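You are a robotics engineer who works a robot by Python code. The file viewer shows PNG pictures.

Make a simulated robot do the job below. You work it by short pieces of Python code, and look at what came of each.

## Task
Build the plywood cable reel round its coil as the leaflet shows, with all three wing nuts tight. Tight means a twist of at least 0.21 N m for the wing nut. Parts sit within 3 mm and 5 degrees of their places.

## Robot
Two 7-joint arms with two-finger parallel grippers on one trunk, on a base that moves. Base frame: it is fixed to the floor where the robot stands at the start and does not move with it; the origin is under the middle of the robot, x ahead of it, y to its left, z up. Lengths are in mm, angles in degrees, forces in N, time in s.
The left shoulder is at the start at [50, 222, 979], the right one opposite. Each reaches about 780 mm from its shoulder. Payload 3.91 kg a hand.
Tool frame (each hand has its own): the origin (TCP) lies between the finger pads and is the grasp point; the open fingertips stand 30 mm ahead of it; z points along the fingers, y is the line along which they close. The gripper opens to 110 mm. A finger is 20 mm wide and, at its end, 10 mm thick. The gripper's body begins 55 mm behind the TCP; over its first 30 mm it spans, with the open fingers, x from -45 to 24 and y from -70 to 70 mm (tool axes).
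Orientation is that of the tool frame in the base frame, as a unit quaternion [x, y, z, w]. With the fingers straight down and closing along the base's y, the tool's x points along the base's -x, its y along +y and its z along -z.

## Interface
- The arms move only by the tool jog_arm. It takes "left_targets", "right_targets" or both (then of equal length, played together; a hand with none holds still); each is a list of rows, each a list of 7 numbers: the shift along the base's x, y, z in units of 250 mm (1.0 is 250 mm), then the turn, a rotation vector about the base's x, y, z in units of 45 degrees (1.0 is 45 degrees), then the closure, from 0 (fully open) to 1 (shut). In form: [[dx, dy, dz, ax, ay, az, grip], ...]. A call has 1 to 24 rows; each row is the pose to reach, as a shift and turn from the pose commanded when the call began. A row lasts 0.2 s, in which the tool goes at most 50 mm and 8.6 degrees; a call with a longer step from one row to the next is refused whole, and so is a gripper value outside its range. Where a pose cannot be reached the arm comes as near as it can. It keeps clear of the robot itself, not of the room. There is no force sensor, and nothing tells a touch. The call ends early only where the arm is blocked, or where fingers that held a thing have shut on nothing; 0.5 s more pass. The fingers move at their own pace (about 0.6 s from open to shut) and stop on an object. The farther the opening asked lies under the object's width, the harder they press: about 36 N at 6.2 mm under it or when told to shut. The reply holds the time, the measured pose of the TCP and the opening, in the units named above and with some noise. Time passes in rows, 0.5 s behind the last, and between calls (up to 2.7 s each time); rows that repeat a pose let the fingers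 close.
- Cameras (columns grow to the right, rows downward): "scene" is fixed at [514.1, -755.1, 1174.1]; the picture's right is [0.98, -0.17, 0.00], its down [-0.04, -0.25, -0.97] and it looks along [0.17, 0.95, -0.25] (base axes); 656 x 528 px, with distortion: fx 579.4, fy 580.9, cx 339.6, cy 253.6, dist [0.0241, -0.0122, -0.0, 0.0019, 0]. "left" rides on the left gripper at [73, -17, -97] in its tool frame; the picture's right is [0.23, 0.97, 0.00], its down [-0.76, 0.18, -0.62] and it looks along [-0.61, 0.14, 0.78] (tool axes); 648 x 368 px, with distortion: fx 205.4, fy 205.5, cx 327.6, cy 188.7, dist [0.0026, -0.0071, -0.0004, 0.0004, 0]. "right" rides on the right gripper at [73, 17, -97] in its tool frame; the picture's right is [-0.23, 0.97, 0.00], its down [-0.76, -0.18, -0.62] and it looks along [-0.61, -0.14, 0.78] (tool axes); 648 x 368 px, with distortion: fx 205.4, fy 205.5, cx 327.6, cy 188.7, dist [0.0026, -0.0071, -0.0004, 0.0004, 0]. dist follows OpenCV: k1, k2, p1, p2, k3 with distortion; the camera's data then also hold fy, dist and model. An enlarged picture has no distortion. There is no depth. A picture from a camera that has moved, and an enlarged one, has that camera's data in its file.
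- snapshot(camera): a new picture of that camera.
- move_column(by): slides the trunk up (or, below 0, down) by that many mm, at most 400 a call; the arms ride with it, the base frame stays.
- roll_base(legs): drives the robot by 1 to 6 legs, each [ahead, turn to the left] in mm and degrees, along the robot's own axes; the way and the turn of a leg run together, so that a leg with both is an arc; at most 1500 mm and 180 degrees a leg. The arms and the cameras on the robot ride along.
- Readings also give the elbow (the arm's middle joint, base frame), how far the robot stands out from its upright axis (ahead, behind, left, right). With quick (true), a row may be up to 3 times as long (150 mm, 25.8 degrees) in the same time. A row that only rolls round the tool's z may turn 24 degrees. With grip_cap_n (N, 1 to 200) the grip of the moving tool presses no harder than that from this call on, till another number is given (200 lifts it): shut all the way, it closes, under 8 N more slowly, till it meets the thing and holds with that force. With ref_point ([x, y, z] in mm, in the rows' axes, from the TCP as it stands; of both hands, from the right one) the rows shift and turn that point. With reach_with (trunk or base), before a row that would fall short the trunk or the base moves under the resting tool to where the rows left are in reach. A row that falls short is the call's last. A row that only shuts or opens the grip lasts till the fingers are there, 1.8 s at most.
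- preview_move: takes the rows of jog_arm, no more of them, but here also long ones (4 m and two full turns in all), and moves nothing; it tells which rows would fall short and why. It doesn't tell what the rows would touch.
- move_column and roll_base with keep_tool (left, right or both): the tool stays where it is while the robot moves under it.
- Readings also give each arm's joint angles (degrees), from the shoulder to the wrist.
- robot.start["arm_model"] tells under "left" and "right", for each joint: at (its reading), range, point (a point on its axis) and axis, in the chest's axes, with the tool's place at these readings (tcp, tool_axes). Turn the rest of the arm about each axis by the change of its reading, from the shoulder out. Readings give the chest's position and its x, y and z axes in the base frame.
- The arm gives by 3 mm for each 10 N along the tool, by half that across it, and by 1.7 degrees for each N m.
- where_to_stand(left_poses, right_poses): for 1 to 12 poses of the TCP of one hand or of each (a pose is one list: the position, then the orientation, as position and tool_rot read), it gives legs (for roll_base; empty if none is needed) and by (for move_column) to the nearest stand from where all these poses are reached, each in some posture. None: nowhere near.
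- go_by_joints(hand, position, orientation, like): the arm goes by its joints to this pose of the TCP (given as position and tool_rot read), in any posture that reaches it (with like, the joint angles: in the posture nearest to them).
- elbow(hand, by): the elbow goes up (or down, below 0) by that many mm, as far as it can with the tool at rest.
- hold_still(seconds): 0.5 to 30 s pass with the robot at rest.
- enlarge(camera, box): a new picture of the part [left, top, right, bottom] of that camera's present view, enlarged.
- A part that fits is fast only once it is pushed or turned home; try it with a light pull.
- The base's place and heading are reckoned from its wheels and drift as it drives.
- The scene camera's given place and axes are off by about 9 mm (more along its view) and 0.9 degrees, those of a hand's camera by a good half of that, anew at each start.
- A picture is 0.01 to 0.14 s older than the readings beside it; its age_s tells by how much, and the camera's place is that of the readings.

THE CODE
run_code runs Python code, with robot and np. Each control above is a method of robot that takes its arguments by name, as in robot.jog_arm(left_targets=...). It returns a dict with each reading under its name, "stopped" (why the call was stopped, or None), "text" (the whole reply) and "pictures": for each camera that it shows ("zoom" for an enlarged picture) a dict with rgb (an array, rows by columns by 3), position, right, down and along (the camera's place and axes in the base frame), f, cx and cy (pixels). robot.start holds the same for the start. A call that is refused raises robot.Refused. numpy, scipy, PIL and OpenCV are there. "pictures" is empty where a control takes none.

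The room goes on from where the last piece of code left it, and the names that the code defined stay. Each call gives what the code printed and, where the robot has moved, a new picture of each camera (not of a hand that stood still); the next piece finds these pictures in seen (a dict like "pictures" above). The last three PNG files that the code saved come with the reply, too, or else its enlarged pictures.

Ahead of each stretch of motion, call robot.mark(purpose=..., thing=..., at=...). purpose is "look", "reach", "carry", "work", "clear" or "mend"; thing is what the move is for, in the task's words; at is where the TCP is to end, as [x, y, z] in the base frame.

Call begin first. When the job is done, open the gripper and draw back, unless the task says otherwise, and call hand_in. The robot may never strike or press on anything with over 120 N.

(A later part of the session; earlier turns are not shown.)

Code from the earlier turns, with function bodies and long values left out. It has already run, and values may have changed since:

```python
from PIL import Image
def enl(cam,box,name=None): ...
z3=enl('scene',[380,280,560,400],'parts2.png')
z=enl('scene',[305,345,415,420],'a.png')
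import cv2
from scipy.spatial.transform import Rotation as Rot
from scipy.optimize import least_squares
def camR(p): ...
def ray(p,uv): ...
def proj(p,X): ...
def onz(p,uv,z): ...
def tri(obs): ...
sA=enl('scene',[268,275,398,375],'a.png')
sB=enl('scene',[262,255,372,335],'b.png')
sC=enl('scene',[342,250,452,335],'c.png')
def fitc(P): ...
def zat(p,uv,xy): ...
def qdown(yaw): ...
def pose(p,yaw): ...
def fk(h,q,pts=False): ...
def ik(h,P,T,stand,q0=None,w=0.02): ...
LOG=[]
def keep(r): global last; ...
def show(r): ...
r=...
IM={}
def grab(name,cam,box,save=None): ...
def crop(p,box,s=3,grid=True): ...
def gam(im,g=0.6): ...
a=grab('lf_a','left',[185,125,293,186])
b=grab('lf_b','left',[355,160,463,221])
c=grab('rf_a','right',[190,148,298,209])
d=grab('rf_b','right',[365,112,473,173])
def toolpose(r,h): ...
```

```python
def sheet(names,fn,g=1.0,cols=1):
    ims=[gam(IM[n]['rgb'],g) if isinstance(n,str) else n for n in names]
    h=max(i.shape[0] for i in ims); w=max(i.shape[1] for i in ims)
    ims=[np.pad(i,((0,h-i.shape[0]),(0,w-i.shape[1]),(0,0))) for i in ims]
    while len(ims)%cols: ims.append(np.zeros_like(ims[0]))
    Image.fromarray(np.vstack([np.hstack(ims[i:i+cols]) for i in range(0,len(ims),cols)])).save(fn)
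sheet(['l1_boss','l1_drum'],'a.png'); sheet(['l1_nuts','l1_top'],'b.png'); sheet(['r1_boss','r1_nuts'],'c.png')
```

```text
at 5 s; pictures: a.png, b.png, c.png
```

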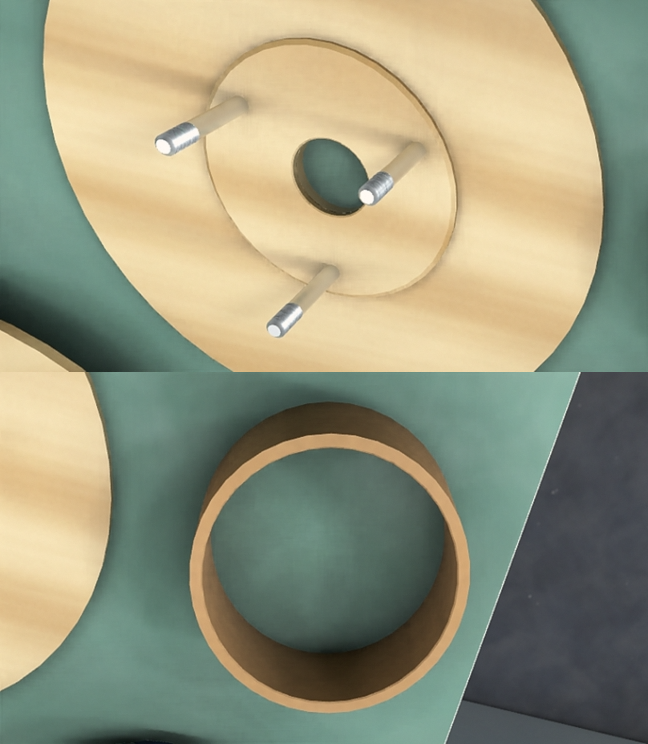

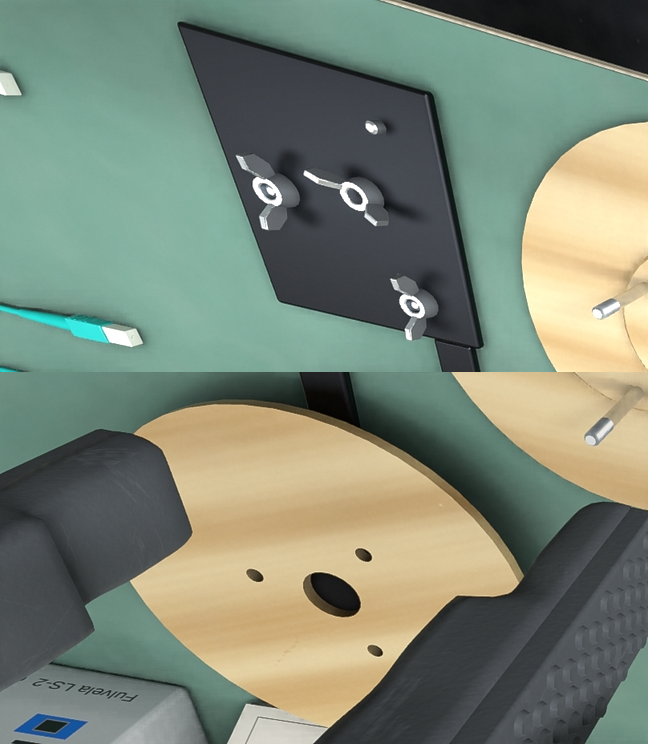

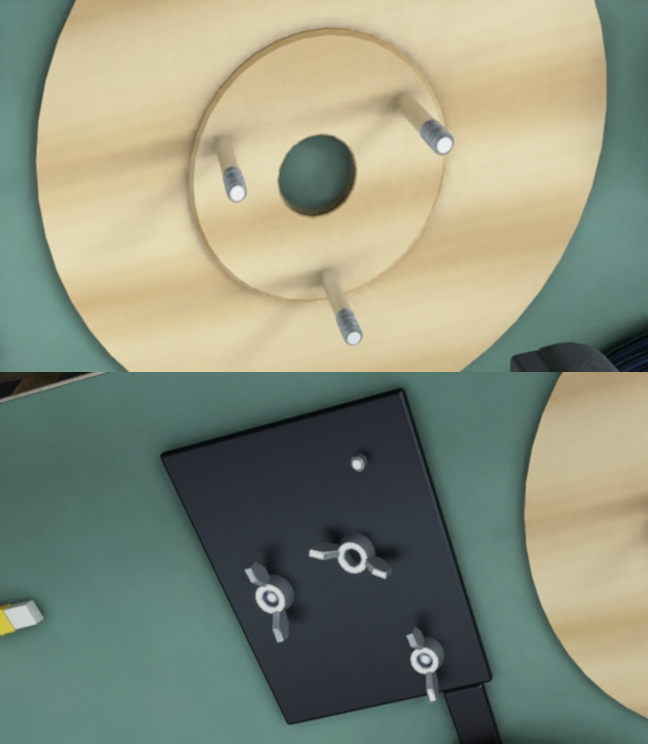

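```python
def rv(v): return cv2.Rodrigues(np.radians(np.array(v,float)))[0]
def nomM(h):
    s=1 if h=='left' else -1
    az=np.radians(13.09); el=np.radians(38.53)
    right=np.array([s*np.sin(az),np.cos(az),0]); along=np.array([-np.sin(el)*np.cos(az),s*np.sin(el)*np.sin(az),np.cos(el)])
    return np.array([73,-17.*s,-97]),np.array([right,np.cross(along,right),along]).T
MN={h:nomM(h) for h in ('left','right')}
def rawtool(p):
    if 'TP' not in p:
        h=p['cam']; t,M=MN[h]; T=camR(p)@M.T
        P1=np.array(p['position'])-T@t; P2=np.array(LOG[p['pose']][h+'_position'])
        p['TP']=((P1+P2)/2,T); p['dP']=P1-P2
    return p['TP']
G=dict(zt=814.,cx=657.,cy=100.,fr=92.,fz=820.,sr=33.,sa=6.,sz=879.,hr=12.5,bz=824.,
       dx=625.,dy=265.,dro=46.5,dri=42.5,dz=859.,tx=826.,ty=-25.,tz=848.,ta=31.,nz=826.,
       n0x=692.,n0y=-40.,n1x=658.,n1y=-98.,n2x=646.,n2y=-58.,px=614.,py=-42.,pz=824.,fw=9.8,fy=55.,ft=30.,thr=3.7,tz2=842.)
PRI={'fw':(9.8,0.3),'fy':(55,0.3),'ft':(30,0.5)}
for c,sp,sr in (('left',5,.5),('right',5,.5),('scene',12,1.2)):
    for i in range(6): G[f'{c}{i}']=0.; PRI[f'{c}{i}']=(0,sp if i<3 else sr)
def tool_of(p,g):
    P,T=rawtool(p); k=f"{p['cam']}@{p['pose']}_"
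    if k+'0' in g:
        d=[g[k+str(i)] for i in range(6)]; return P+d[:3],rv(d[3:])@T
    return P,T
def cam_of(p,g=None):
    g=G if g is None else g
    c=p['cam']; d=np.array([g[f'{c}{i}'] for i in range(6)])
    if c=='scene': return p['position']+d[:3],rv(d[3:])@camR(p)
    P,T=tool_of(p,g); t,M=MN[c]; return P+T@(t+d[:3]),T@rv(d[3:])@M
def cal(p,g=None):
    if isinstance(p,str): p=IM[p]
    o,R=cam_of(p,g); q=dict(p); q.update(position=o,right=R[:,0],down=R[:,1],along=R[:,2]); return q
def pol(r,a): return np.array([r*np.cos(np.radians(a)),r*np.sin(np.radians(a)),0])
PT={f's{i}':(lambda g,i=i: np.array([g['cx'],g['cy'],g['sz']])+pol(g['sr'],g['sa']+120*i)) for i in range(3)}
PT.update({f'h{i}':(lambda g,i=i: np.array([g['tx'],g['ty'],g['tz']])+pol(g['sr'],g['ta']+120*i)) for i in range(3)})
PT.update({f'n{i}':(lambda g,i=i: np.array([g[f'n{i}x'],g[f'n{i}y'],g['nz']])) for i in range(3)})
PT['pin']=lambda g: np.array([g['px'],g['py'],g['pz']])
def C(x,y,z,r): return lambda g:(np.array([g[x],g[y],g[z]]),g[r])
CI=dict(fl=C('cx','cy','fz','fr'),flb=C('cx','cy','zt','fr'),hole=C('cx','cy','bz','hr'),do=C('dx','dy','dz','dro'),di=C('dx','dy','dz','dri'),dob=C('dx','dy','zt','dro'),dib=C('dx','dy','zt','dri'),
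        top=C('tx','ty','tz','fr'),topb=C('tx','ty','tz2','fr'),thole=C('tx','ty','tz','hr'))
OP={};OC={};OF={}
def pts(n,**k):
    for a,b in k.items(): OP[(n,a)]=np.array(b,float)
pts('s_reel',s2=(302.5,164.5),s1=(256,105),s0=(431,119.5))
pts('s_top',h1=(230,252),h0=(366,241),h2=(349.5,297))
pts('s_nuts',n0=(428,167),n1=(338,297),n2=(248,219),pin=(97,218))
pts('l1_boss',s2=(162.5,146),s1=(367,197),s0=(274,330))
pts('l1_nuts',n0=(411.5,306),n1=(267,191),n2=(354.5,196),pin=(371,127))
pts('l1_top',h1=(363,182.5),h2=(254.5,203),h0=(375,278.5))
pts('r1_boss',s2=(236.5,192.5),s1=(443.5,144.5),s0=(353.5,337.5))
pts('r1_nuts',n0=(424.5,288),n1=(270,226),n2=(352,185),pin=(357,92))
pts('r1_top',h1=(349.5,157.5),h2=(254,218),h0=(368.5,253.5))
OF={('lf_a',1,-1):(348,114),('lf_a',-1,-1):(350,268),('lf_b',1,1):(287,101),('lf_b',-1,1):(218,222),('rf_a',1,-1):(347,91),('rf_a',-1,-1):(417,215),('rf_b',1,1):(238,104),('rf_b',-1,1):(237,265)}
def resid(g,detail=False):
    cams={};out=[];lab=[]
    def cm(n):
        p=IM[n]; k=(p['cam'],p['pose'] if p['cam']!='scene' else 0)
        if k not in cams: cams[k]=cam_of(p,g)
        return p,cams[k][0],cams[k][1]
    def pj(p,o,R,X):
        c=(np.atleast_2d(X)-o)@R; return p['f']*c[:,:2]/c[:,2:]+[p['cx'],p['cy']]
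    for (n,a),uv in OP.items():
        p,o,R=cm(n); e=(pj(p,o,R,PT[a](g))[0]-uv); out.append(e/0.7); lab.append((n,a,e))
    for (n,sx,sy),uv in OF.items():
        p,o,R=cm(n); P,T=tool_of(p,g); w=LOG[p['pose']][p['cam']+'_width']
        e=pj(p,o,R,P+T@np.array([sx*g['fw'],sy*(g['fy']-55+w/2),g['ft']]))[0]-uv; out.append(e/1.5); lab.append((n,(sx,sy),e))
    for (n,a),uv in OC.items():
        p,o,R=cm(n); c,r=CI[a](g)
        d=np.c_[(uv-[p['cx'],p['cy']])/p['f'],np.ones(len(uv))]@R.T
        X=o+d*((c[2]-o[2])/d[:,2])[:,None]; u=X-c; u/=np.linalg.norm(u,axis=1)[:,None]
        a0=pj(p,o,R,c+r*u); a1=pj(p,o,R,c+r*u+0.01*np.c_[-u[:,1],u[:,0],0*u[:,0]]); t=a1-a0; t/=np.linalg.norm(t,axis=1)[:,None]
        e=(uv-a0)[:,0]*t[:,1]-(uv-a0)[:,1]*t[:,0]
        out.append(e/0.5*min(1,np.sqrt(10/len(e)))); lab.append((n,a,np.array([e.mean(),e.std(),len(e)])))
    out.append(np.array([(g[k]-m)/s for k,(m,s) in PRI.items()]))
    return lab if detail else np.concatenate(out)
SD={}
def solve(pr=True,sp=0.4,sr=0.04):
    for n in set([k[0] for k in list(OP)+list(OC)]):
        p=IM[n]
        if p['cam']!='scene':
            for i in range(6):
                k=f"{p['cam']}@{p['pose']}_{i}"
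                G.setdefault(k,0.); PRI[k]=(0,sp if i<3 else sr)
    ks=list(G); x0=np.array([G[k] for k in ks])
    s=least_squares(lambda x:np.r_[resid(dict(zip(ks,x0+x))),x/200],0*x0,loss='soft_l1',f_scale=2,x_scale='jac',max_nfev=30)
    G.update(zip(ks,x0+s.x)); SD.update(zip(ks,np.sqrt(np.diag(np.linalg.inv(s.jac.T@s.jac)))))
    print('cost',round(s.cost,1),len(s.fun)-len(ks))
    if pr: print(', '.join(f'{k}={G[k]:.2f}±{SD[k]:.2f}' for k in ks if '@' not in k))
solve()
for l in resid(G,True): print(l)
```

```text
cost 10.6 109
zt=814.00±200.00, cx=661.33±1.15, cy=111.89±0.82, fr=92.00±200.00, fz=820.00±200.00, sr=34.14±0.18, sa=5.36±0.17, sz=862.54±1.94, hr=12.50±200.00, bz=824.00±200.00, dx=625.00±200.00, dy=265.00±200.00, dro=46.50±200.00, dri=42.50±200.00, dz=859.00±200.00, tx=838.30±2.02, ty=-12.73±1.61, tz=829.48±2.23, ta=30.31±0.22, nz=810.40±2.25, n0x=697.12±1.41, n0y=-35.96±1.59, n1x=662.19±1.31, n1y=-94.62±1.87, n2x=650.22±1.25, n2y=-54.62±1.63, px=617.14±1.16, py=-43.12±1.54, pz=808.04±2.25, fw=9.83±0.09, fy=55.04±0.29, ft=29.93±0.50, thr=3.70±200.00, tz2=842.00±200.00, left0=5.40±0.60, left1=-0.16±0.42, left2=7.01±0.86, left3=-0.26±0.12, left4=0.37±0.19, left5=-0.38±0.11, right0=-0.10±0.65, right1=2.80±0.77, right2=0.19±0.91, right3=0.36±0.24, right4=-0.40±0.23, right5=0.26±0.13, scene0=-5.47±2.38, scene1=-6.69±5.76, scene2=-3.00±3.20, scene3=-0.30±0.18, scene4=0.04±0.18, scene5=-0.51±0.13
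('s_reel', 's2', array([-0.61, -0.17]))
('s_reel', 's1', array([-0.16,  0.15]))
('s_reel', 's0', array([ 0.77, -0.  ]))
('s_top', 'h1', array([ 0.14, -0.23]))
('s_top', 'h0', array([-0.23,  0.19]))
('s_top', 'h2', array([0.02, 0.05]))
('s_nuts', 'n0', array([-0.04, -0.12]))
('s_nuts', 'n1', array([-0.14,  0.03]))
('s_nuts', 'n2', array([0.15, 0.09]))
('s_nuts', 'pin', array([0.12, 0.03]))
('l1_boss', 's2', array([0.63, 0.08]))
('l1_boss', 's1', array([-0.45, -0.66]))
('l1_boss', 's0', array([-0.12,  0.21]))
('l1_nuts', 'n0', array([ 0.36, -0.13]))
('l1_nuts', 'n1', array([ 0.07, -0.03]))
('l1_nuts', 'n2', array([-0.28, -0.08]))
('l1_nuts', 'pin', array([-0.27,  0.31]))
('l1_top', 'h1', array([0.28, 0.16]))
('l1_top', 'h2', array([-0.03,  0.15]))
('l1_top', 'h0', array([-0.21, -0.05]))
('r1_boss', 's2', array([0.14, 0.27]))
('r1_boss', 's1', array([ 0.1, -0.1]))
('r1_boss', 's0', array([-0.17,  0.18]))
('r1_nuts', 'n0', array([-0.4 ,  0.22]))
('r1_nuts', 'n1', array([-0.06,  0.31]))
('r1_nuts', 'n2', array([ 0.41, -0.24]))
('r1_nuts', 'pin', array([ 0.14, -0.46]))
('r1_top', 'h1', array([-0.24, -0.32]))
('r1_top', 'h2', array([0.1, 0.1]))
('r1_top', 'h0', array([-0.02,  0.07]))
('lf_a', (1, -1), array([-0.11,  0.03]))
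('lf_a', (-1, -1), array([ 0.41, -0.66]))
('lf_b', (1, 1), array([ 0.12, -0.47]))
('lf_b', (-1, 1), array([-0.4 ,  1.45]))
('rf_a', (1, -1), array([-0.38, -0.53]))
('rf_a', (-1, -1), array([0.41, 1.49]))
('rf_b', (1, 1), array([-0.68,  1.04]))
('rf_b', (-1, 1), array([ 0.64, -2.55]))
at 5 s; pictures: none, as the robot has not moved
```

```python
from scipy.ndimage import map_coordinates, gaussian_filter, gaussian_filter1d
q=cal('s_reel'); s2=PT['s2'](G)
G['bz']=zat(q,(303,337),s2); G['fz']=G['bz']-3.3; G['zt']=G['fz']-6; G['fr']=95; G['tz2']=G['tz']-6
X,_=tri([(cal('s_drum'),(236,179)),(cal('l1_drum'),(330,202))]); G['dx'],G['dy'],G['dz']=X; G['dro']=48;G['dri']=43.6
print(X,G['bz'])
def circ(c,r,a): return np.array(c)+np.c_[r*np.cos(np.radians(a)),r*np.sin(np.radians(a)),0*a]
def edgepts(p,X0,X1,win=5,thr=4):
    a0=proj(p,X0); a1=proj(p,X1); t=a1-a0; t/=np.linalg.norm(t,axis=1)[:,None]; n=np.c_[t[:,1],-t[:,0]]
    im=p['rgb'].astype(float); H,W=im.shape[:2]; s=np.arange(-win-2,win+2.01,0.25); out=[]
    for u,nn,tt in zip(a0,n,t):
        if not(win+3<u[0]<W-win-3 and win+3<u[1]<H-win-3): continue
        pr=0
        for k in (-1.5,0,1.5):
            xy=u+k*tt+s[:,None]*nn; pr=pr+np.stack([map_coordinates(im[...,c],[xy[:,1],xy[:,0]],order=1) for c in range(3)],1)/3
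        gr=np.linalg.norm(gaussian_filter1d(pr,3,axis=0,order=1),axis=1)*4
        gr2=gr[8:-8]; i=np.argmax(gr2)
        if i in(0,len(gr2)-1) or gr2[i]<thr: continue
        o=0.5*(gr2[i-1]-gr2[i+1])/(gr2[i-1]-2*gr2[i]+gr2[i+1])
        out.append(u+nn*(s[i+8]+o*0.25))
    return np.array(out).reshape(-1,2)
def robust(p,uv,z,tol=1.0):
    X=np.array([onz(p,u,z) for u in uv])[:,:2]; sc=np.linalg.norm(np.r_[X.mean(0),z]-p['position'])/p['f']
    rng=np.random.default_rng(0); best=None
    for _ in range(300):
        c,r,_s=fitc(X[rng.choice(len(X),3,replace=False)]); m=np.abs(np.linalg.norm(X-c,axis=1)-r)<tol*sc
        if best is None or m.sum()>best.sum(): best=m
    c,r,s=fitc(X[best]); m=np.abs(np.linalg.norm(X-c,axis=1)-r)<tol*sc
    return uv[m],c,r,s
def addc(n,a,rng=(0,360),win=5,step=4,tol=1.0,pr=True):
    p=cal(n); c,r=CI[a](G); ang=np.arange(rng[0],rng[1],step,dtype=float)
    uv=edgepts(p,circ(c,r,ang),circ(c,r,ang+.1),win)
    if len(uv)<6: print(n,a,'few'); return
    uv2,c2,r2,s=robust(p,uv,c[2],tol*(2.5 if p['cam']=='scene' else 1)); OC[(n,a)]=uv2
    if pr: print(n,a,len(ang),len(uv2),c2,round(r2,2),round(s,2))
def overlay(n,cs=(),ps=(),extra=(),g=1.0,obs=True):
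    p=cal(n); im=gam(p['rgb'],g).copy()
    def dot(u,col,r=1):
        if np.all(np.abs(u)<5000): cv2.circle(im,(int(round(u[0]*16)),int(round(u[1]*16))),int(r*16),col,-1,cv2.LINE_AA,4)
    for a in cs:
        c,r=CI[a](G) if isinstance(a,str) else a
        for u in proj(p,circ(c,r,np.arange(0,360,5. if r>8 else 20.))): dot(u,(255,0,0),.8)
    for a in ps: dot(proj(p,PT[a](G) if isinstance(a,str) else a)[0],(255,0,255),1.5)
    if obs:
        for (m,a),uv in OC.items():
            if m==p['name']:
                for u in uv: dot(u,(0,80,255),1)
    for u in extra: dot(u,(0,255,0),1)
    return im
sheet([overlay('l1_reel',['fl','hole']),overlay('l1_drum',['do','di','dob']),overlay('r1_reel',['fl','hole']),overlay('r1_drum',['do','di','dob']),overlay('r1_top',['top','thole']),overlay('l1_top',['top','thole'])],'a.png',cols=2)
sheet([overlay('s_reel',['fl','flb','hole']),overlay('s_drum',['do','di','dob']),overlay('s_top',['top','topb','thole'])],'b.png',cols=2)
```

```text
[628.83 284.31 839.93] 805.0766381314794
at 5 s; pictures: a.png, b.png
```

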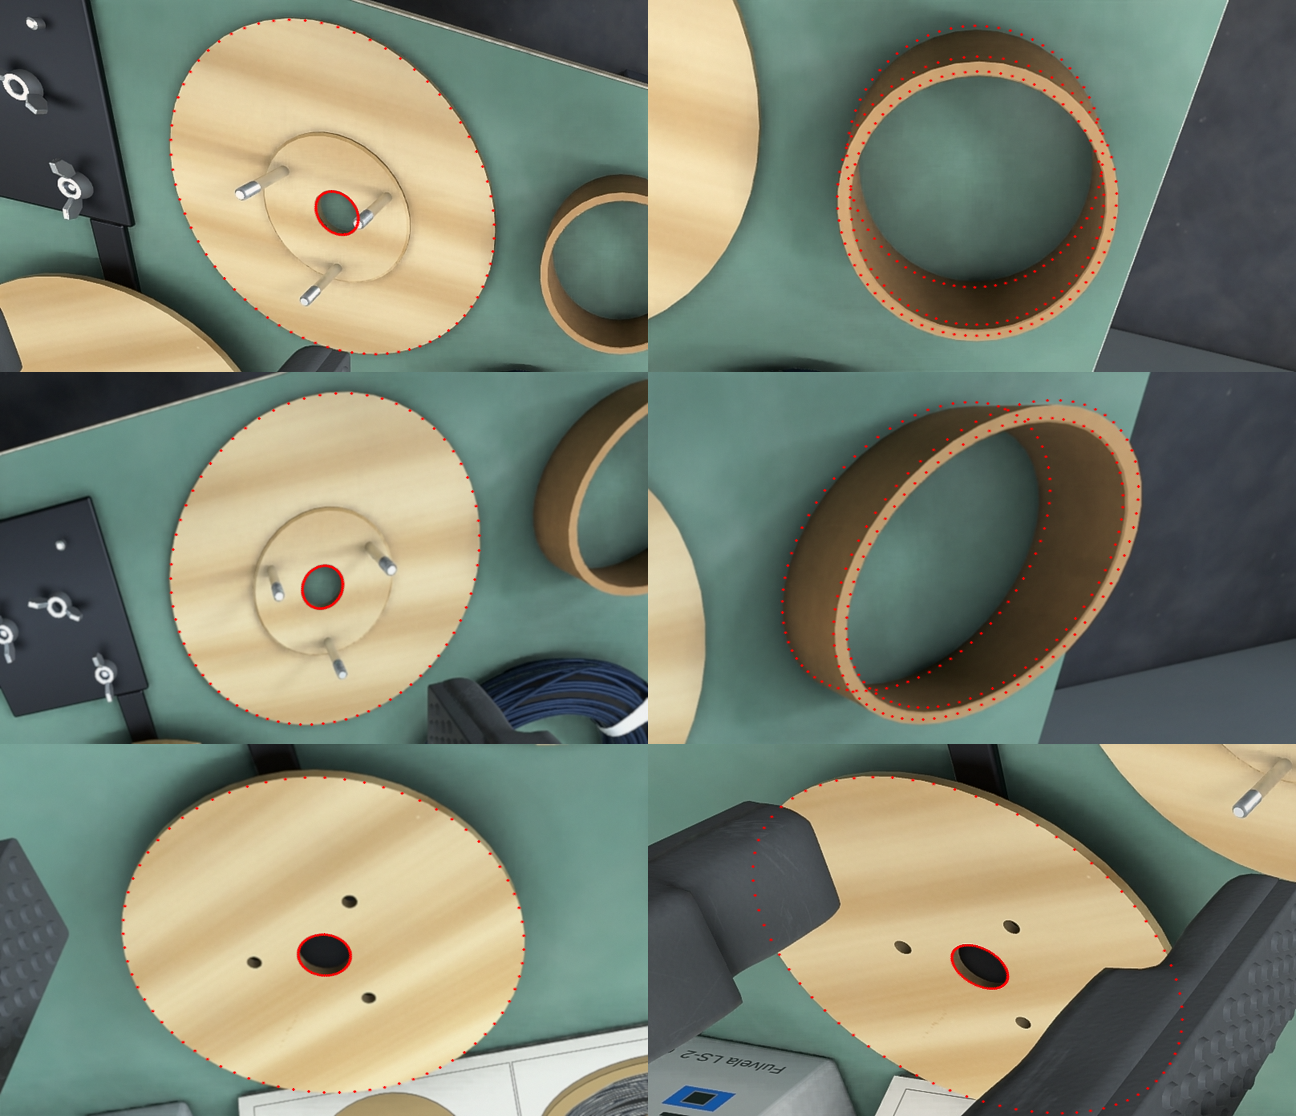

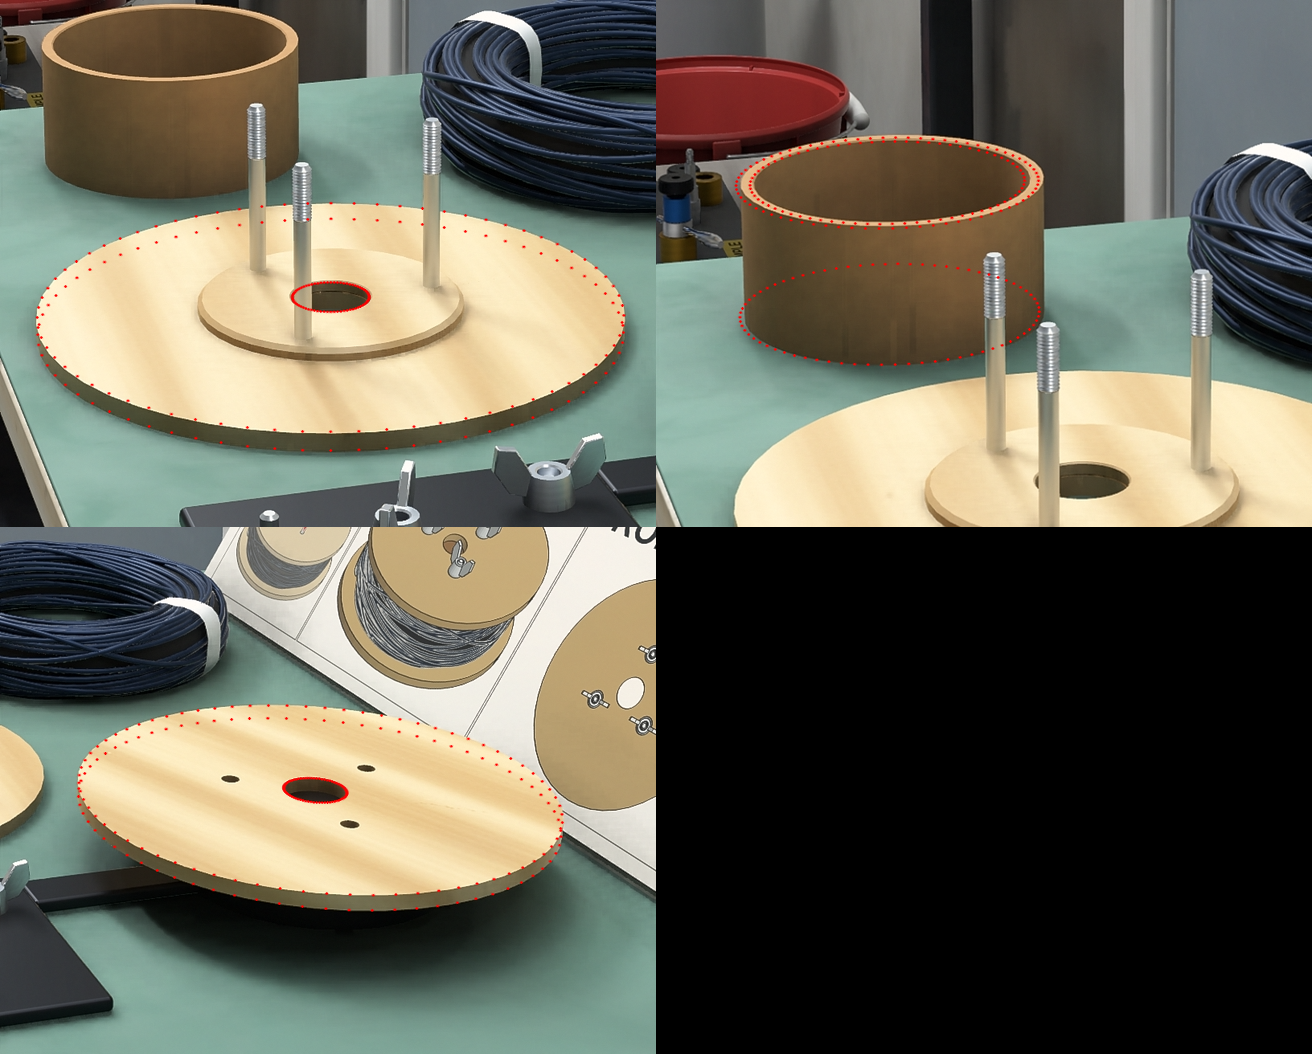

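```python
G['dx']+=1.2
for n,a,rg,w in [('l1_reel','fl',(-110,30),4),('r1_reel','fl',(-80,150),4),('l1_boss','hole',(0,360),3),('r1_boss','hole',(0,360),3),('l1_drum','do',(0,360),5),('l1_drum','di',(0,360),5),('r1_drum','do',(0,360),5),('r1_drum','di',(0,360),5),
   ('r1_drum','dob',(190,310),5),('r1_top','top',(-80,80),4),('r1_top','top',(140,220),3),('r1_top','thole',(0,360),3),('l1_top','thole',(0,360),3),('l1_top','top',(100,200),3),
   ('s_reel','fl',(0,360),4),('s_reel','flb',(210,320),4),('s_drum','do',(0,360),2),('s_drum','dob',(200,330),4),('s_top','top',(80,360),4),('s_top','topb',(200,300),4),('s_reel','hole',(-90,120),3)]:
    addc(n,a,rg,w)
solve()
for l in resid(G,True)[-len(OC):]: print(l)
q=cal('l1_coil')
for zz in (G['zt']+18,):
    print('out',fitc([onz(q,u,zz) for u in [(143,185),(506,195),(325,30),(340,343),(190,76),(455,83),(205,296),(470,281)]]))
    print('in',fitc([onz(q,u,zz) for u in [(222,190),(434,195),(325,121),(335,265),(250,139),(405,147),(260,246),(410,243)]]))
```

```text
l1_reel fl 35 35 [661.03 111.93] 95.26 0.09
r1_reel fl 58 58 [661.13 111.85] 95.33 0.07
l1_boss hole 90 82 [661.16 112.01] 13.02 0.04
r1_boss hole 90 90 [661.26 112.01] 13.05 0.09
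l1_drum do 90 90 [630.43 285.2 ] 48.29 0.05
l1_drum di 90 90 [630.23 285.18] 43.98 0.06
r1_drum do 90 86 [630.44 285.58] 48.33 0.07
r1_drum di 90 90 [630.31 285.23] 43.9 0.06
r1_drum dob 30 30 [630.23 284.81] 48.02 0.05
r1_top top 40 35 [838.03 -12.75] 95.51 0.16
r1_top top 20 20 [838.09 -12.93] 95.16 0.06
r1_top thole 90 90 [838.31 -12.86] 12.66 0.05
l1_top thole 90 90 [838.24 -12.77] 12.81 0.04
l1_top top 25 21 [838.53 -12.91] 95.54 0.08
s_reel fl 90 89 [661.2  111.08] 95.28 0.13
s_reel flb 28 28 [661.09 111.07] 95.29 0.1
s_drum do 90 26 [630.6  286.33] 48.04 0.11
s_drum dob 33 30 [630.28 283.55] 48.01 0.07
s_top top 70 68 [838.44 -12.48] 95.51 0.27
s_top topb 25 25 [837.96 -13.11] 95.02 0.07
s_reel hole 53 51 [661.57 111.88] 12.6 0.11
cost 41.6 1298
zt=795.25±1.88, cx=661.48±0.80, cy=111.64±0.38, fr=95.51±0.35, fz=801.29±1.87, sr=34.18±0.14, sa=5.34±0.16, sz=862.53±1.67, hr=12.95±0.06, bz=804.91±1.85, dx=630.48±0.75, dy=284.83±0.62, dro=48.18±0.18, dri=43.87±0.16, dz=840.39±1.74, tx=838.78±1.36, ty=-13.40±0.77, tz=829.44±1.78, ta=30.30±0.22, nz=810.25±1.84, n0x=697.43±0.94, n0y=-36.50±0.80, n1x=662.47±0.86, n1y=-95.24±0.97, n2x=650.46±0.82, n2y=-55.13±0.84, px=617.32±0.74, py=-43.57±0.80, pz=807.89±1.85, fw=9.84±0.09, fy=55.05±0.29, ft=29.94±0.50, thr=3.70±200.00, tz2=823.33±1.80, left0=5.55±0.46, left1=0.07±0.26, left2=7.13±0.82, left3=-0.19±0.06, left4=0.30±0.07, left5=-0.34±0.08, right0=-0.05±0.45, right1=3.04±0.27, right2=0.16±0.85, right3=0.45±0.07, right4=-0.42±0.08, right5=0.29±0.08, scene0=-4.78±1.45, scene1=-8.80±3.35, scene2=-2.19±1.07, scene3=-0.30±0.02, scene4=0.10±0.04, scene5=-0.48±0.08
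('l1_reel', 'fl', array([-0.01,  0.16, 35.  ]))
('r1_reel', 'fl', array([ 0.06,  0.16, 58.  ]))
('l1_boss', 'hole', array([-0.21,  0.12, 82.  ]))
('r1_boss', 'hole', array([-0.33,  0.29, 90.  ]))
('l1_drum', 'do', array([-0.05,  0.23, 90.  ]))
('l1_drum', 'di', array([-0.1 ,  0.28, 90.  ]))
('r1_drum', 'do', array([-0.19,  0.34, 86.  ]))
('r1_drum', 'di', array([ 0.12,  0.46, 90.  ]))
('r1_drum', 'dob', array([ 0.15,  0.14, 30.  ]))
('r1_top', 'top', array([-0.01,  0.13, 20.  ]))
('r1_top', 'thole', array([ 0.49,  0.1 , 90.  ]))
('l1_top', 'thole', array([ 0.21,  0.1 , 90.  ]))
('l1_top', 'top', array([ 0.05,  0.14, 21.  ]))
('s_reel', 'fl', array([-0.03,  0.15, 89.  ]))
('s_reel', 'flb', array([-0.01,  0.19, 28.  ]))
('s_drum', 'do', array([ 0.17,  0.16, 26.  ]))
('s_drum', 'dob', array([-0.04,  0.09, 30.  ]))
('s_top', 'top', array([-0.06,  0.19, 68.  ]))
('s_top', 'topb', array([ 0.  ,  0.11, 25.  ]))
('s_reel', 'hole', array([ 0.24,  0.21, 51.  ]))
out (array([814.54, 266.21]), np.float64(91.36533292441078), np.float64(3.0070739914102895))
in (array([810.13, 266.76]), np.float64(48.10908059343466), np.float64(2.8151943549651537))
at 5 s; pictures: none, as the robot has not moved
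```

```python
def coil_sd(X,c):
    cx,cy,Rm,a,b,n,z0=c
    r=np.hypot(X[:,0]-cx,X[:,1]-cy)-Rm; h=X[:,2]-(z0+b)
    return ((np.abs(r/a)**n+np.abs(h/b)**n)**(1/n)-1)*a
def coil_res(c,obs):
    out=[]
    for o,d in obs:
        t0=(c[6]+60-o[2])/d[2]; t1=(c[6]-15-o[2])/d[2]
        out.append(coil_sd(o+np.linspace(t0,t1,400)[:,None]*d,c).min())
    return np.array(out)
q=cal('l1_coil'); q2=cal('s_coil')
cobs=[ray(q,u) for u in [(143,185),(506,195),(325,31),(340,343),(222,190),(434,195),(325,121),(335,265),(250,139),(405,147)]]+[ray(q2,u) for u in [(55,265),(599,265),(290,139),(330,396),(330,268),(330,248)]]
s=least_squares(lambda c:coil_res(np.r_[c,G['zt']],cobs),[812,266,70,18,19,2.5]); print(s.x,s.fun); COIL=s.x
print('boss',fitc([onz(cal('s_reel'),u,G['bz']) for u in [(202,298),(459,295),(330,348),(330,249)]]), [np.linalg.norm(onz(cal('s_reel'),u,G['bz']-2)[:2]-[G['cx'],G['cy']]) for u in [(197,305),(464,303)]])
grab('s_n1','scene',[325,358,400,405],'a.png'); grab('s_boss','scene',[295,288,375,350],'b.png')
```

```text
[812.45 267.17  70.16  17.27  17.61   3.57] [-0.03 -0.19 -0.17 -0.43 -0.6   0.1   0.39  1.18  0.68 -1.34 -0.1   0.74  0.03  0.04  0.33 -0.74]
boss (array([661.61, 111.74]), np.float64(41.841648102785136), np.float64(0.03087683781137324)) [np.float64(43.40054717188895), np.float64(43.55464712566034)]
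at 5 s; pictures: a.png, b.png
```

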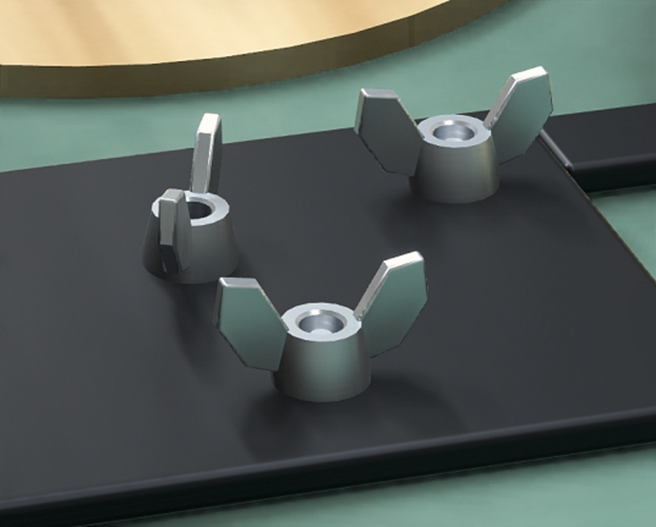

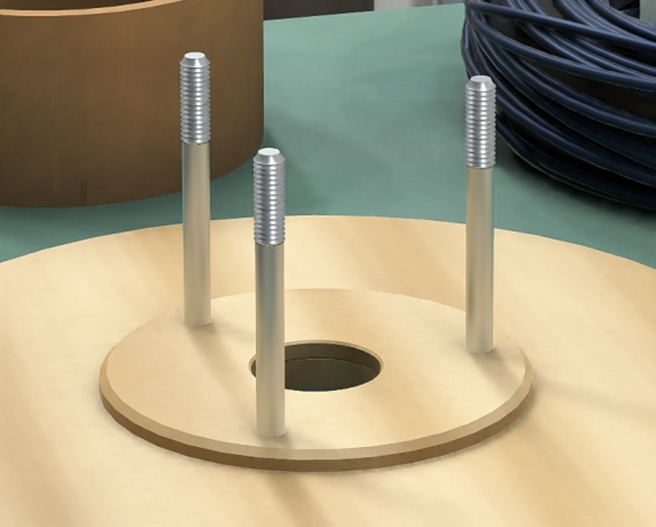

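```python
CMD={}
for h in ('left','right'):
    P,T=rawtool(IM['l1_reel' if h=='left' else 'r1_reel']); CMD[h]=dict(P=P.copy(),R=Rot.from_matrix(T),w=110.)
def yawof(R): return (R*Rot.from_quat([0,1,0,0]).inv()).as_euler('zyx',degrees=True)[0]
def smooth(u): return u*u*(3-2*u)
def curve(P,rad=25):
    P=[np.array(p,float) for p in P]; out=[P[0]]
    for i in range(1,len(P)-1):
        a=P[i-1]-P[i]; b=P[i+1]-P[i]; r=min(rad,np.linalg.norm(a)*.5,np.linalg.norm(b)*.5)
        A=P[i]+a/np.linalg.norm(a)*r; B=P[i]+b/np.linalg.norm(b)*r
        out+=[(1-t)**2*A+2*t*(1-t)*P[i]+t*t*B for t in np.linspace(0,1,12)]
    out=np.array(out+[P[-1]]); s=np.r_[0,np.cumsum(np.linalg.norm(np.diff(out,axis=0),axis=1)+1e-9)]
    return lambda u: np.array([np.interp(u*s[-1],s,out[:,k]) for k in range(3)])
def trap(u,a=0.25):
    u=np.clip(u,0,1); v=1/(1-a)
    return v*u*u/(2*a) if u<a else (1-v*(1-u)**2/(2*a) if u>1-a else v*(u-a/2))
def plan(h,wps,n,R=None,w=None,rad=25,rspan=(0,1),wspan=(0,1),start=None):
    c=start or CMD[h]; f=curve([c['P']]+list(wps),rad)
    if R is not None and not isinstance(R,Rot): R=qdown(R)
    dv=np.zeros(3) if R is None else (R*c['R'].inv()).as_rotvec(); w=c['w'] if w is None else w; out=[]
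    for i in range(1,n+1):
        u=i/n; ur=trap((u-rspan[0])/(rspan[1]-rspan[0]),.2); uw=np.clip((u-wspan[0])/(wspan[1]-wspan[0]),0,1)
        out.append(dict(P=f(smooth(u)),R=Rot.from_rotvec(dv*ur)*c['R'],w=c['w']+(w-c['w'])*uw))
    return out
def rows(h,pl):
    c=CMD[h]; return [[*map(float,(s['P']-c['P'])/250),*map(float,(s['R']*c['R'].inv()).as_rotvec(degrees=True)/45),float(np.clip(1-s['w']/110,0,1))] for s in pl]
def prev(**pl): return robot.preview_move(**{h+'_targets':rows(h,p) for h,p in pl.items()})['text']
def go(left=None,right=None,quiet=False,**kw):
    pl={h:p for h,p in (('left',left),('right',right)) if p}
    r=keep(robot.jog_arm(**{h+'_targets':rows(h,p) for h,p in pl.items()},**kw))
    for h,p in pl.items(): CMD[h]=dict(p[-1])
    LOG[-1]['cmd']={h:dict(CMD[h]) for h in CMD}
    if r['stopped']: print('STOPPED',r['text'])
    if not quiet:
        for h in pl:
            P,T=toolpose(r,h); print(f"t={r['time']} {h} P",P,'err',P-CMD[h]['P'],'rot err',(Rot.from_matrix(T)*CMD[h]['R'].inv()).as_rotvec(degrees=True),'w',r[h+'_width'],'q',r[h+'_joint angles'])
    return r
pl=plan('left',[[G['dx'],G['dy'],895]],10,R=-45); pr=plan('right',[[720,-95,965]],10,R=-50)
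print(prev(left=pl,right=pr))
robot.mark(purpose='reach',thing='drum',at=[G['dx'],G['dy'],845])
r=go(left=pl,right=pr); print(r['text'], r['pictures'].keys())
```

```text
every row is in reach
t=7.5 left P [630.4 285.2 894.2] err [-0.08  0.37 -0.8 ] rot err [-0.11  0.04 -0.03] w 110.0 q [104.6, 48.6, -103.4, 122.9, 96.8, -82.9, 21.6]
t=7.5 right P [719.6 -94.5 966.1] err [-0.4  0.5  1.1] rot err [0.05 0.1  0.2 ] w 109.9 q [111.7, 53.0, -100.0, 109.7, -75.3, 92.8, -68.2]
time: 7.5
left_position: [630.4, 285.2, 894.2]
left_tool_rot: [0.383, 0.924, -0.001, 0.0]
left_width: 110.0
left_joint angles: [104.6, 48.6, -103.4, 122.9, 96.8, -82.9, 21.6]
left_elbow: [498.4, 540.9, 1121.0]
right_position: [719.6, -94.5, 966.1]
right_tool_rot: [0.421, 0.907, 0.0, -0.001]
right_width: 109.9
right_joint angles: [111.7, 53.0, -100.0, 109.7, -75.3, 92.8, -68.2]
right_elbow: [568.7, -339.4, 1137.9]
left joints allow a turn about the tool's z of: [190.0, -150.0]
right joints allow a turn about the tool's z of: [240.0, -100.0]
trunk travel left (down, up): [-311.0, 172.0]
robot x, y, heading: [288.4, 84.0, 6.1]
stands out: [473.0, 293.0, 497.0, 513.0]
chest position: [289.9, 83.4, 1068.9]
chest axes: [[0.9946, 0.1037, 0.0], [-0.1037, 0.9946, 0.0], [0.0, 0.0, 1.0]] dict_keys([])
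at 8 s; pictures: scene, right, left
```

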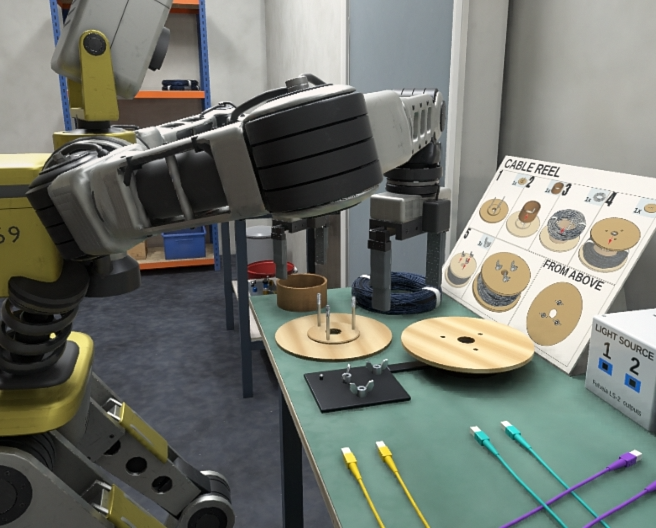

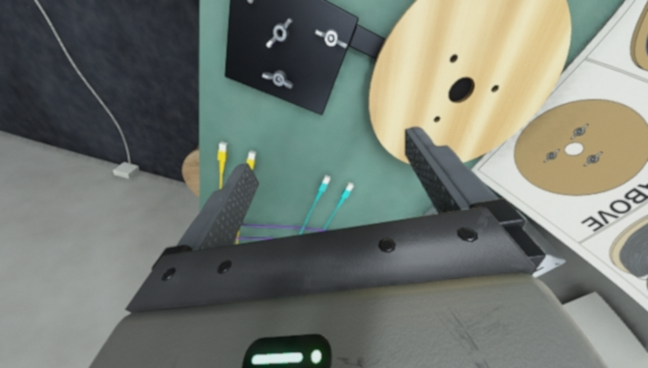

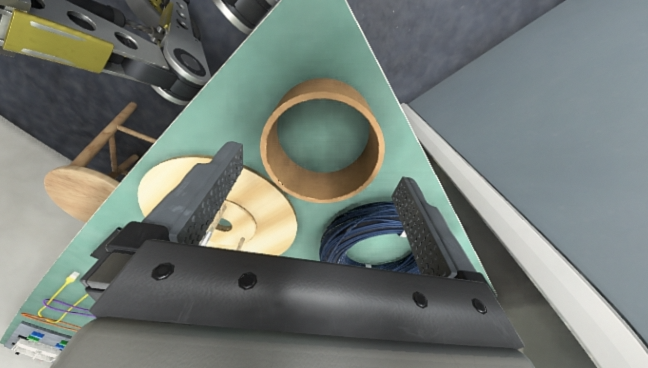

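```python
grab('l2_drum','left',[255,72,392,208]); grab('l2_reel','left',[135,148,305,258])
grab('r2_nuts','right',[245,10,365,95]); grab('r2_top','right',[360,0,580,175]); grab('r2_holes','right',[420,48,515,130])
sheet([overlay('l2_drum',['do','di','dob']),overlay('l2_reel',['fl','hole']),overlay('r2_nuts',[],['n0','n1','n2']),overlay('r2_top',['top','thole']),overlay('r2_holes',['thole'],['h0','h1','h2'])],'a.png',cols=2)
for n in ('l1_reel','r1_reel','l2_drum','r2_nuts'): print(n,IM[n]['dP'])
```

```text
l1_reel [-0.7  -1.22  0.22]
r1_reel [-0.52 -0.19  0.82]
l2_drum [ 0.54 -0.9  -0.31]
r2_nuts [ 0.58  0.3  -0.37]
at 8 s; pictures: a.png
```

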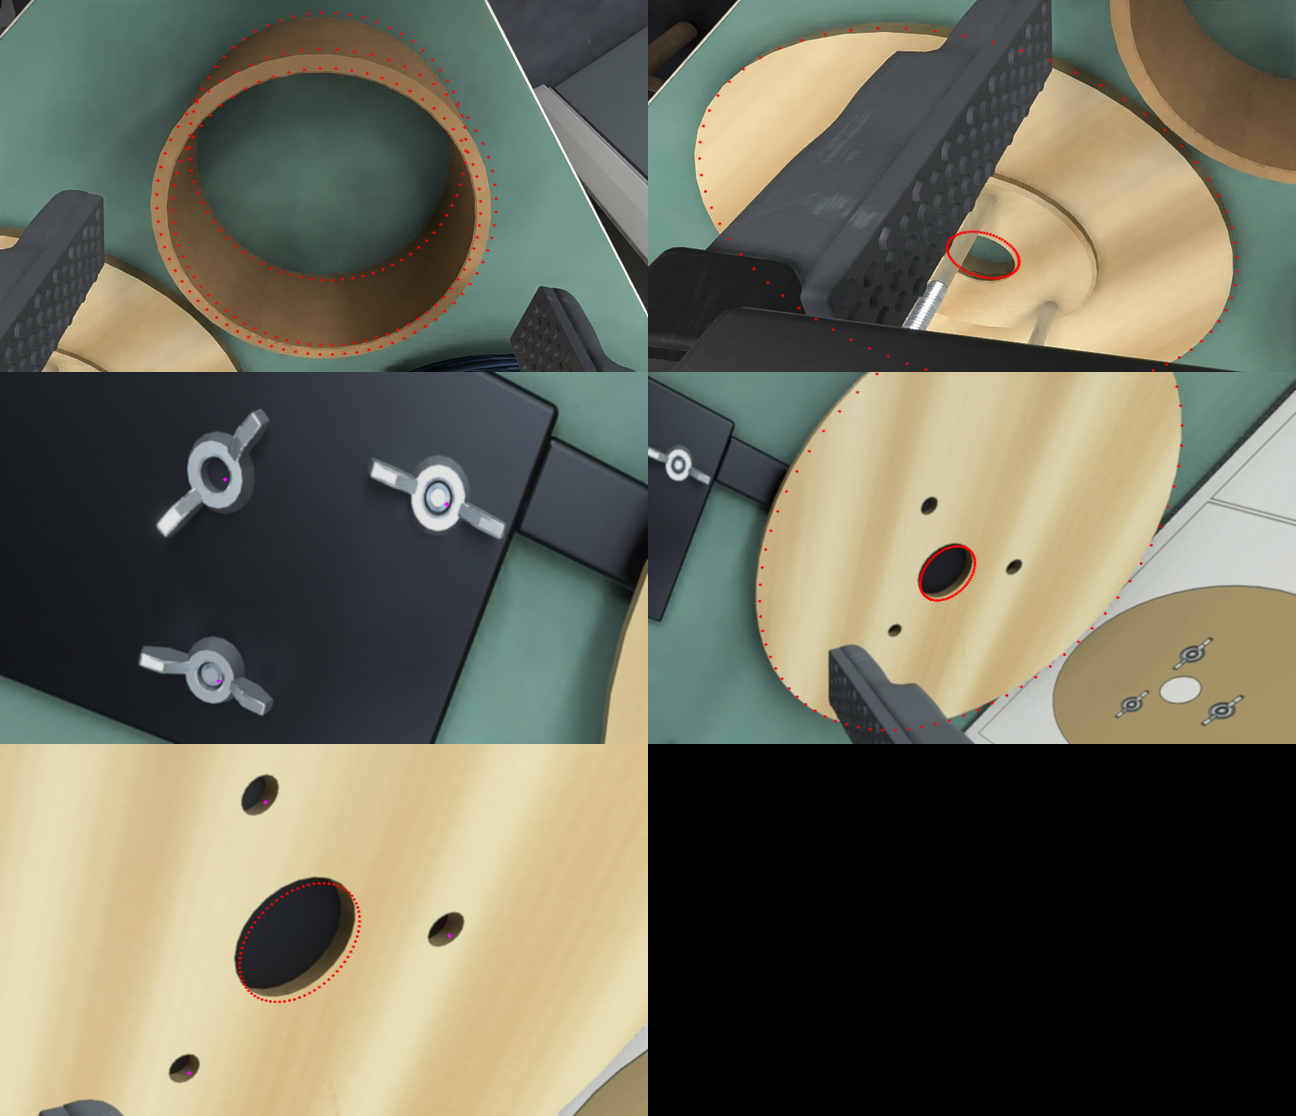

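```python
pts('r2_nuts',n0=(438,125.5),n1=(209.5,304.5),n2=(215,102.5))
pts('r2_holes',h1=(260,50.5),h0=(446,185),h2=(184,324))
addc('l2_drum','do',(0,360),8);addc('l2_drum','di',(0,360),8);addc('l2_reel','fl',(-40,40),6);addc('r2_top','top',(-80,80),5);addc('r2_holes','thole',(0,360),9)
solve(sp=.5,sr=.12)
def poses():
    for k in sorted(set(k[:-1] for k in G if '@' in k)): print(k,np.array([G[k+str(i)] for i in range(6)]))
poses()
def worst(th=0.7):
    for l in resid(G,True):
        if np.abs(l[2][:2]).max()>th: print(l)
worst()
```

```text
l2_drum do 90 75 [630.87 282.72] 48.5 0.06
l2_drum di 90 90 [630.61 282.92] 44.05 0.06
l2_reel fl 20 8 [662.36 109.02] 95.13 0.02
r2_top top 40 21 [835.28 -13.33] 96.84 0.29
r2_holes thole 90 90 [836.81 -13.03] 12.91 0.03
cost 59.8 1606
zt=797.79±1.00, cx=660.24±0.46, cy=111.48±0.33, fr=95.04±0.16, fz=803.80±0.99, sr=34.03±0.08, sa=5.29±0.16, sz=864.73±0.95, hr=12.86±0.03, bz=807.41±0.99, dx=629.55±0.52, dy=283.82±0.39, dro=47.93±0.08, dri=43.64±0.08, dz=842.70±0.96, tx=836.50±0.63, ty=-13.10±0.52, tz=831.83±0.97, ta=30.20±0.14, nz=812.72±0.98, n0x=695.85±0.51, n0y=-35.91±0.48, n1x=661.00±0.51, n1y=-94.38±0.54, n2x=649.19±0.49, n2y=-54.58±0.49, px=616.15±0.48, py=-42.93±0.49, pz=810.37±1.00, fw=9.88±0.09, fy=55.32±0.28, ft=29.95±0.50, thr=3.70±200.00, tz2=825.75±0.98, left0=5.98±0.47, left1=-0.07±0.36, left2=6.53±0.80, left3=-0.22±0.10, left4=0.29±0.10, left5=-0.32±0.09, right0=0.36±0.46, right1=3.24±0.31, right2=-0.38±0.82, right3=0.45±0.09, right4=-0.45±0.11, right5=0.33±0.09, scene0=-6.08±1.31, scene1=-4.38±1.55, scene2=-1.63±0.99, scene3=-0.30±0.02, scene4=0.09±0.04, scene5=-0.53±0.08
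left@1_ [-0.   -0.45 -0.61 -0.06  0.01 -0.03]
left@2_ [-0.17  0.26  0.19  0.03 -0.03  0.05]
right@1_ [-0.23  0.12  0.35 -0.    0.04 -0.03]
right@2_ [ 0.44  0.05  0.   -0.02 -0.09 -0.11]
('s_reel', 's2', array([-0.88, -0.15]))
('l1_boss', 's1', array([-0.5 , -0.87]))
('lf_b', (-1, 1), array([-0.2 ,  1.24]))
('rf_a', (-1, -1), array([0.66, 1.46]))
('rf_b', (1, 1), array([-1.13,  0.96]))
('rf_b', (-1, 1), array([ 0.38, -2.6 ]))
at 8 s; pictures: none, as the robot has not moved
```

```python
PRI.update(fr=(95,.05),sr=(34,.05))
del OC[('l2_reel','fl')]
def hold(pl,n=1,w=None):
    s=dict(pl[-1]) if isinstance(pl,list) else dict(pl)
    if w is not None: s['w']=w
    return [dict(s) for _ in range(n)]
pl=plan('left',[[G['dx']+.1,G['dy']-.1,846]],5); pl+=hold(pl,1,w=80)
robot.mark(purpose='reach',thing='drum',at=[G['dx'],G['dy'],846])
r=go(left=pl,grip_cap_n=20)
grab('l3_drum','left',[225,90,420,270])
sheet([overlay('l3_drum',['do','di','dib'])],'a.png')
```

```text
t=10.1 left P [629.2 284.2 845.4] err [-0.45  0.48 -0.6 ] rot err [-0.04 -0.11 -0.03] w 92.1 q [100.5, 47.6, -108.6, 122.9, 90.1, -77.1, 23.1]
at 10 s; pictures: scene, left, a.png
```

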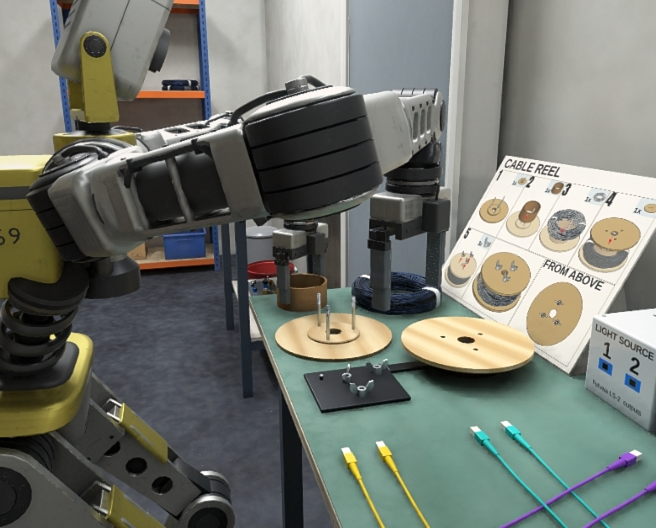

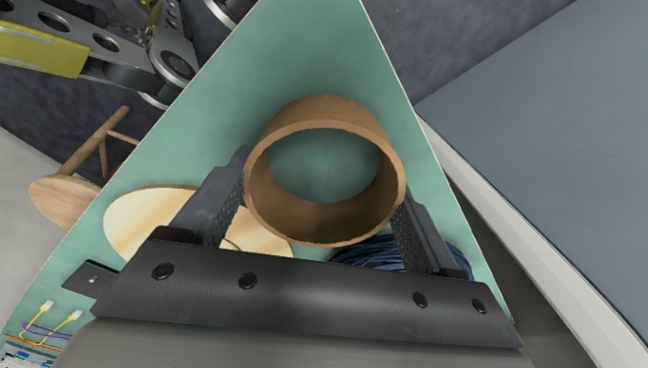

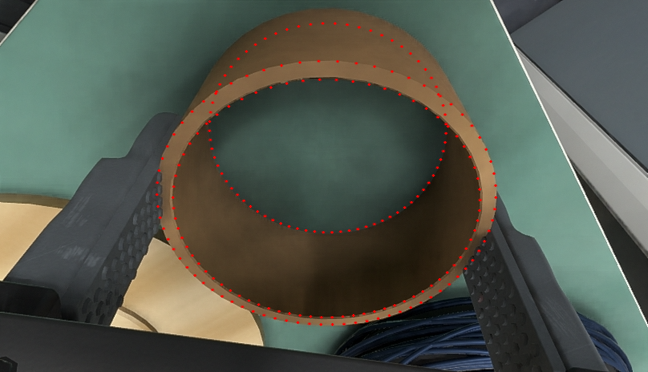

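```python
P=CMD['left']['P']; c=np.array([G['cx'],G['cy']])
pl=plan('left',[[P[0],P[1],950],[*c,950],[*c,864]],16,rad=32)
robot.mark(purpose='carry',thing='drum onto the lower flange',at=[*c,852])
r=go(left=pl)
grab('l4_all','left',[190,45,460,270]); grab('l4_in','left',[255,115,395,250]); grab('s4','scene',[290,280,380,352])
dc=CMD['left']['P']+[0,0,G['dz']-846]
sheet([overlay('l4_all',['fl','hole',(dc,48)],['s0','s1','s2']),overlay('l4_in',['hole',(dc,48),(dc,43.7)],['s0','s1','s2']),overlay('s4',[(dc,48),(dc-[0,0,45],48)],['s0','s1','s2'])],'a.png',cols=2)
```

```text
t=13.7 left P [660.1 111.1 864.2] err [-0.14 -0.38  0.2 ] rot err [ 0.04  0.11 -0.03] w 92.1 q [101.2, 12.7, -104.6, 102.7, 98.2, -76.0, 36.6]
at 14 s; pictures: scene, left, a.png
```

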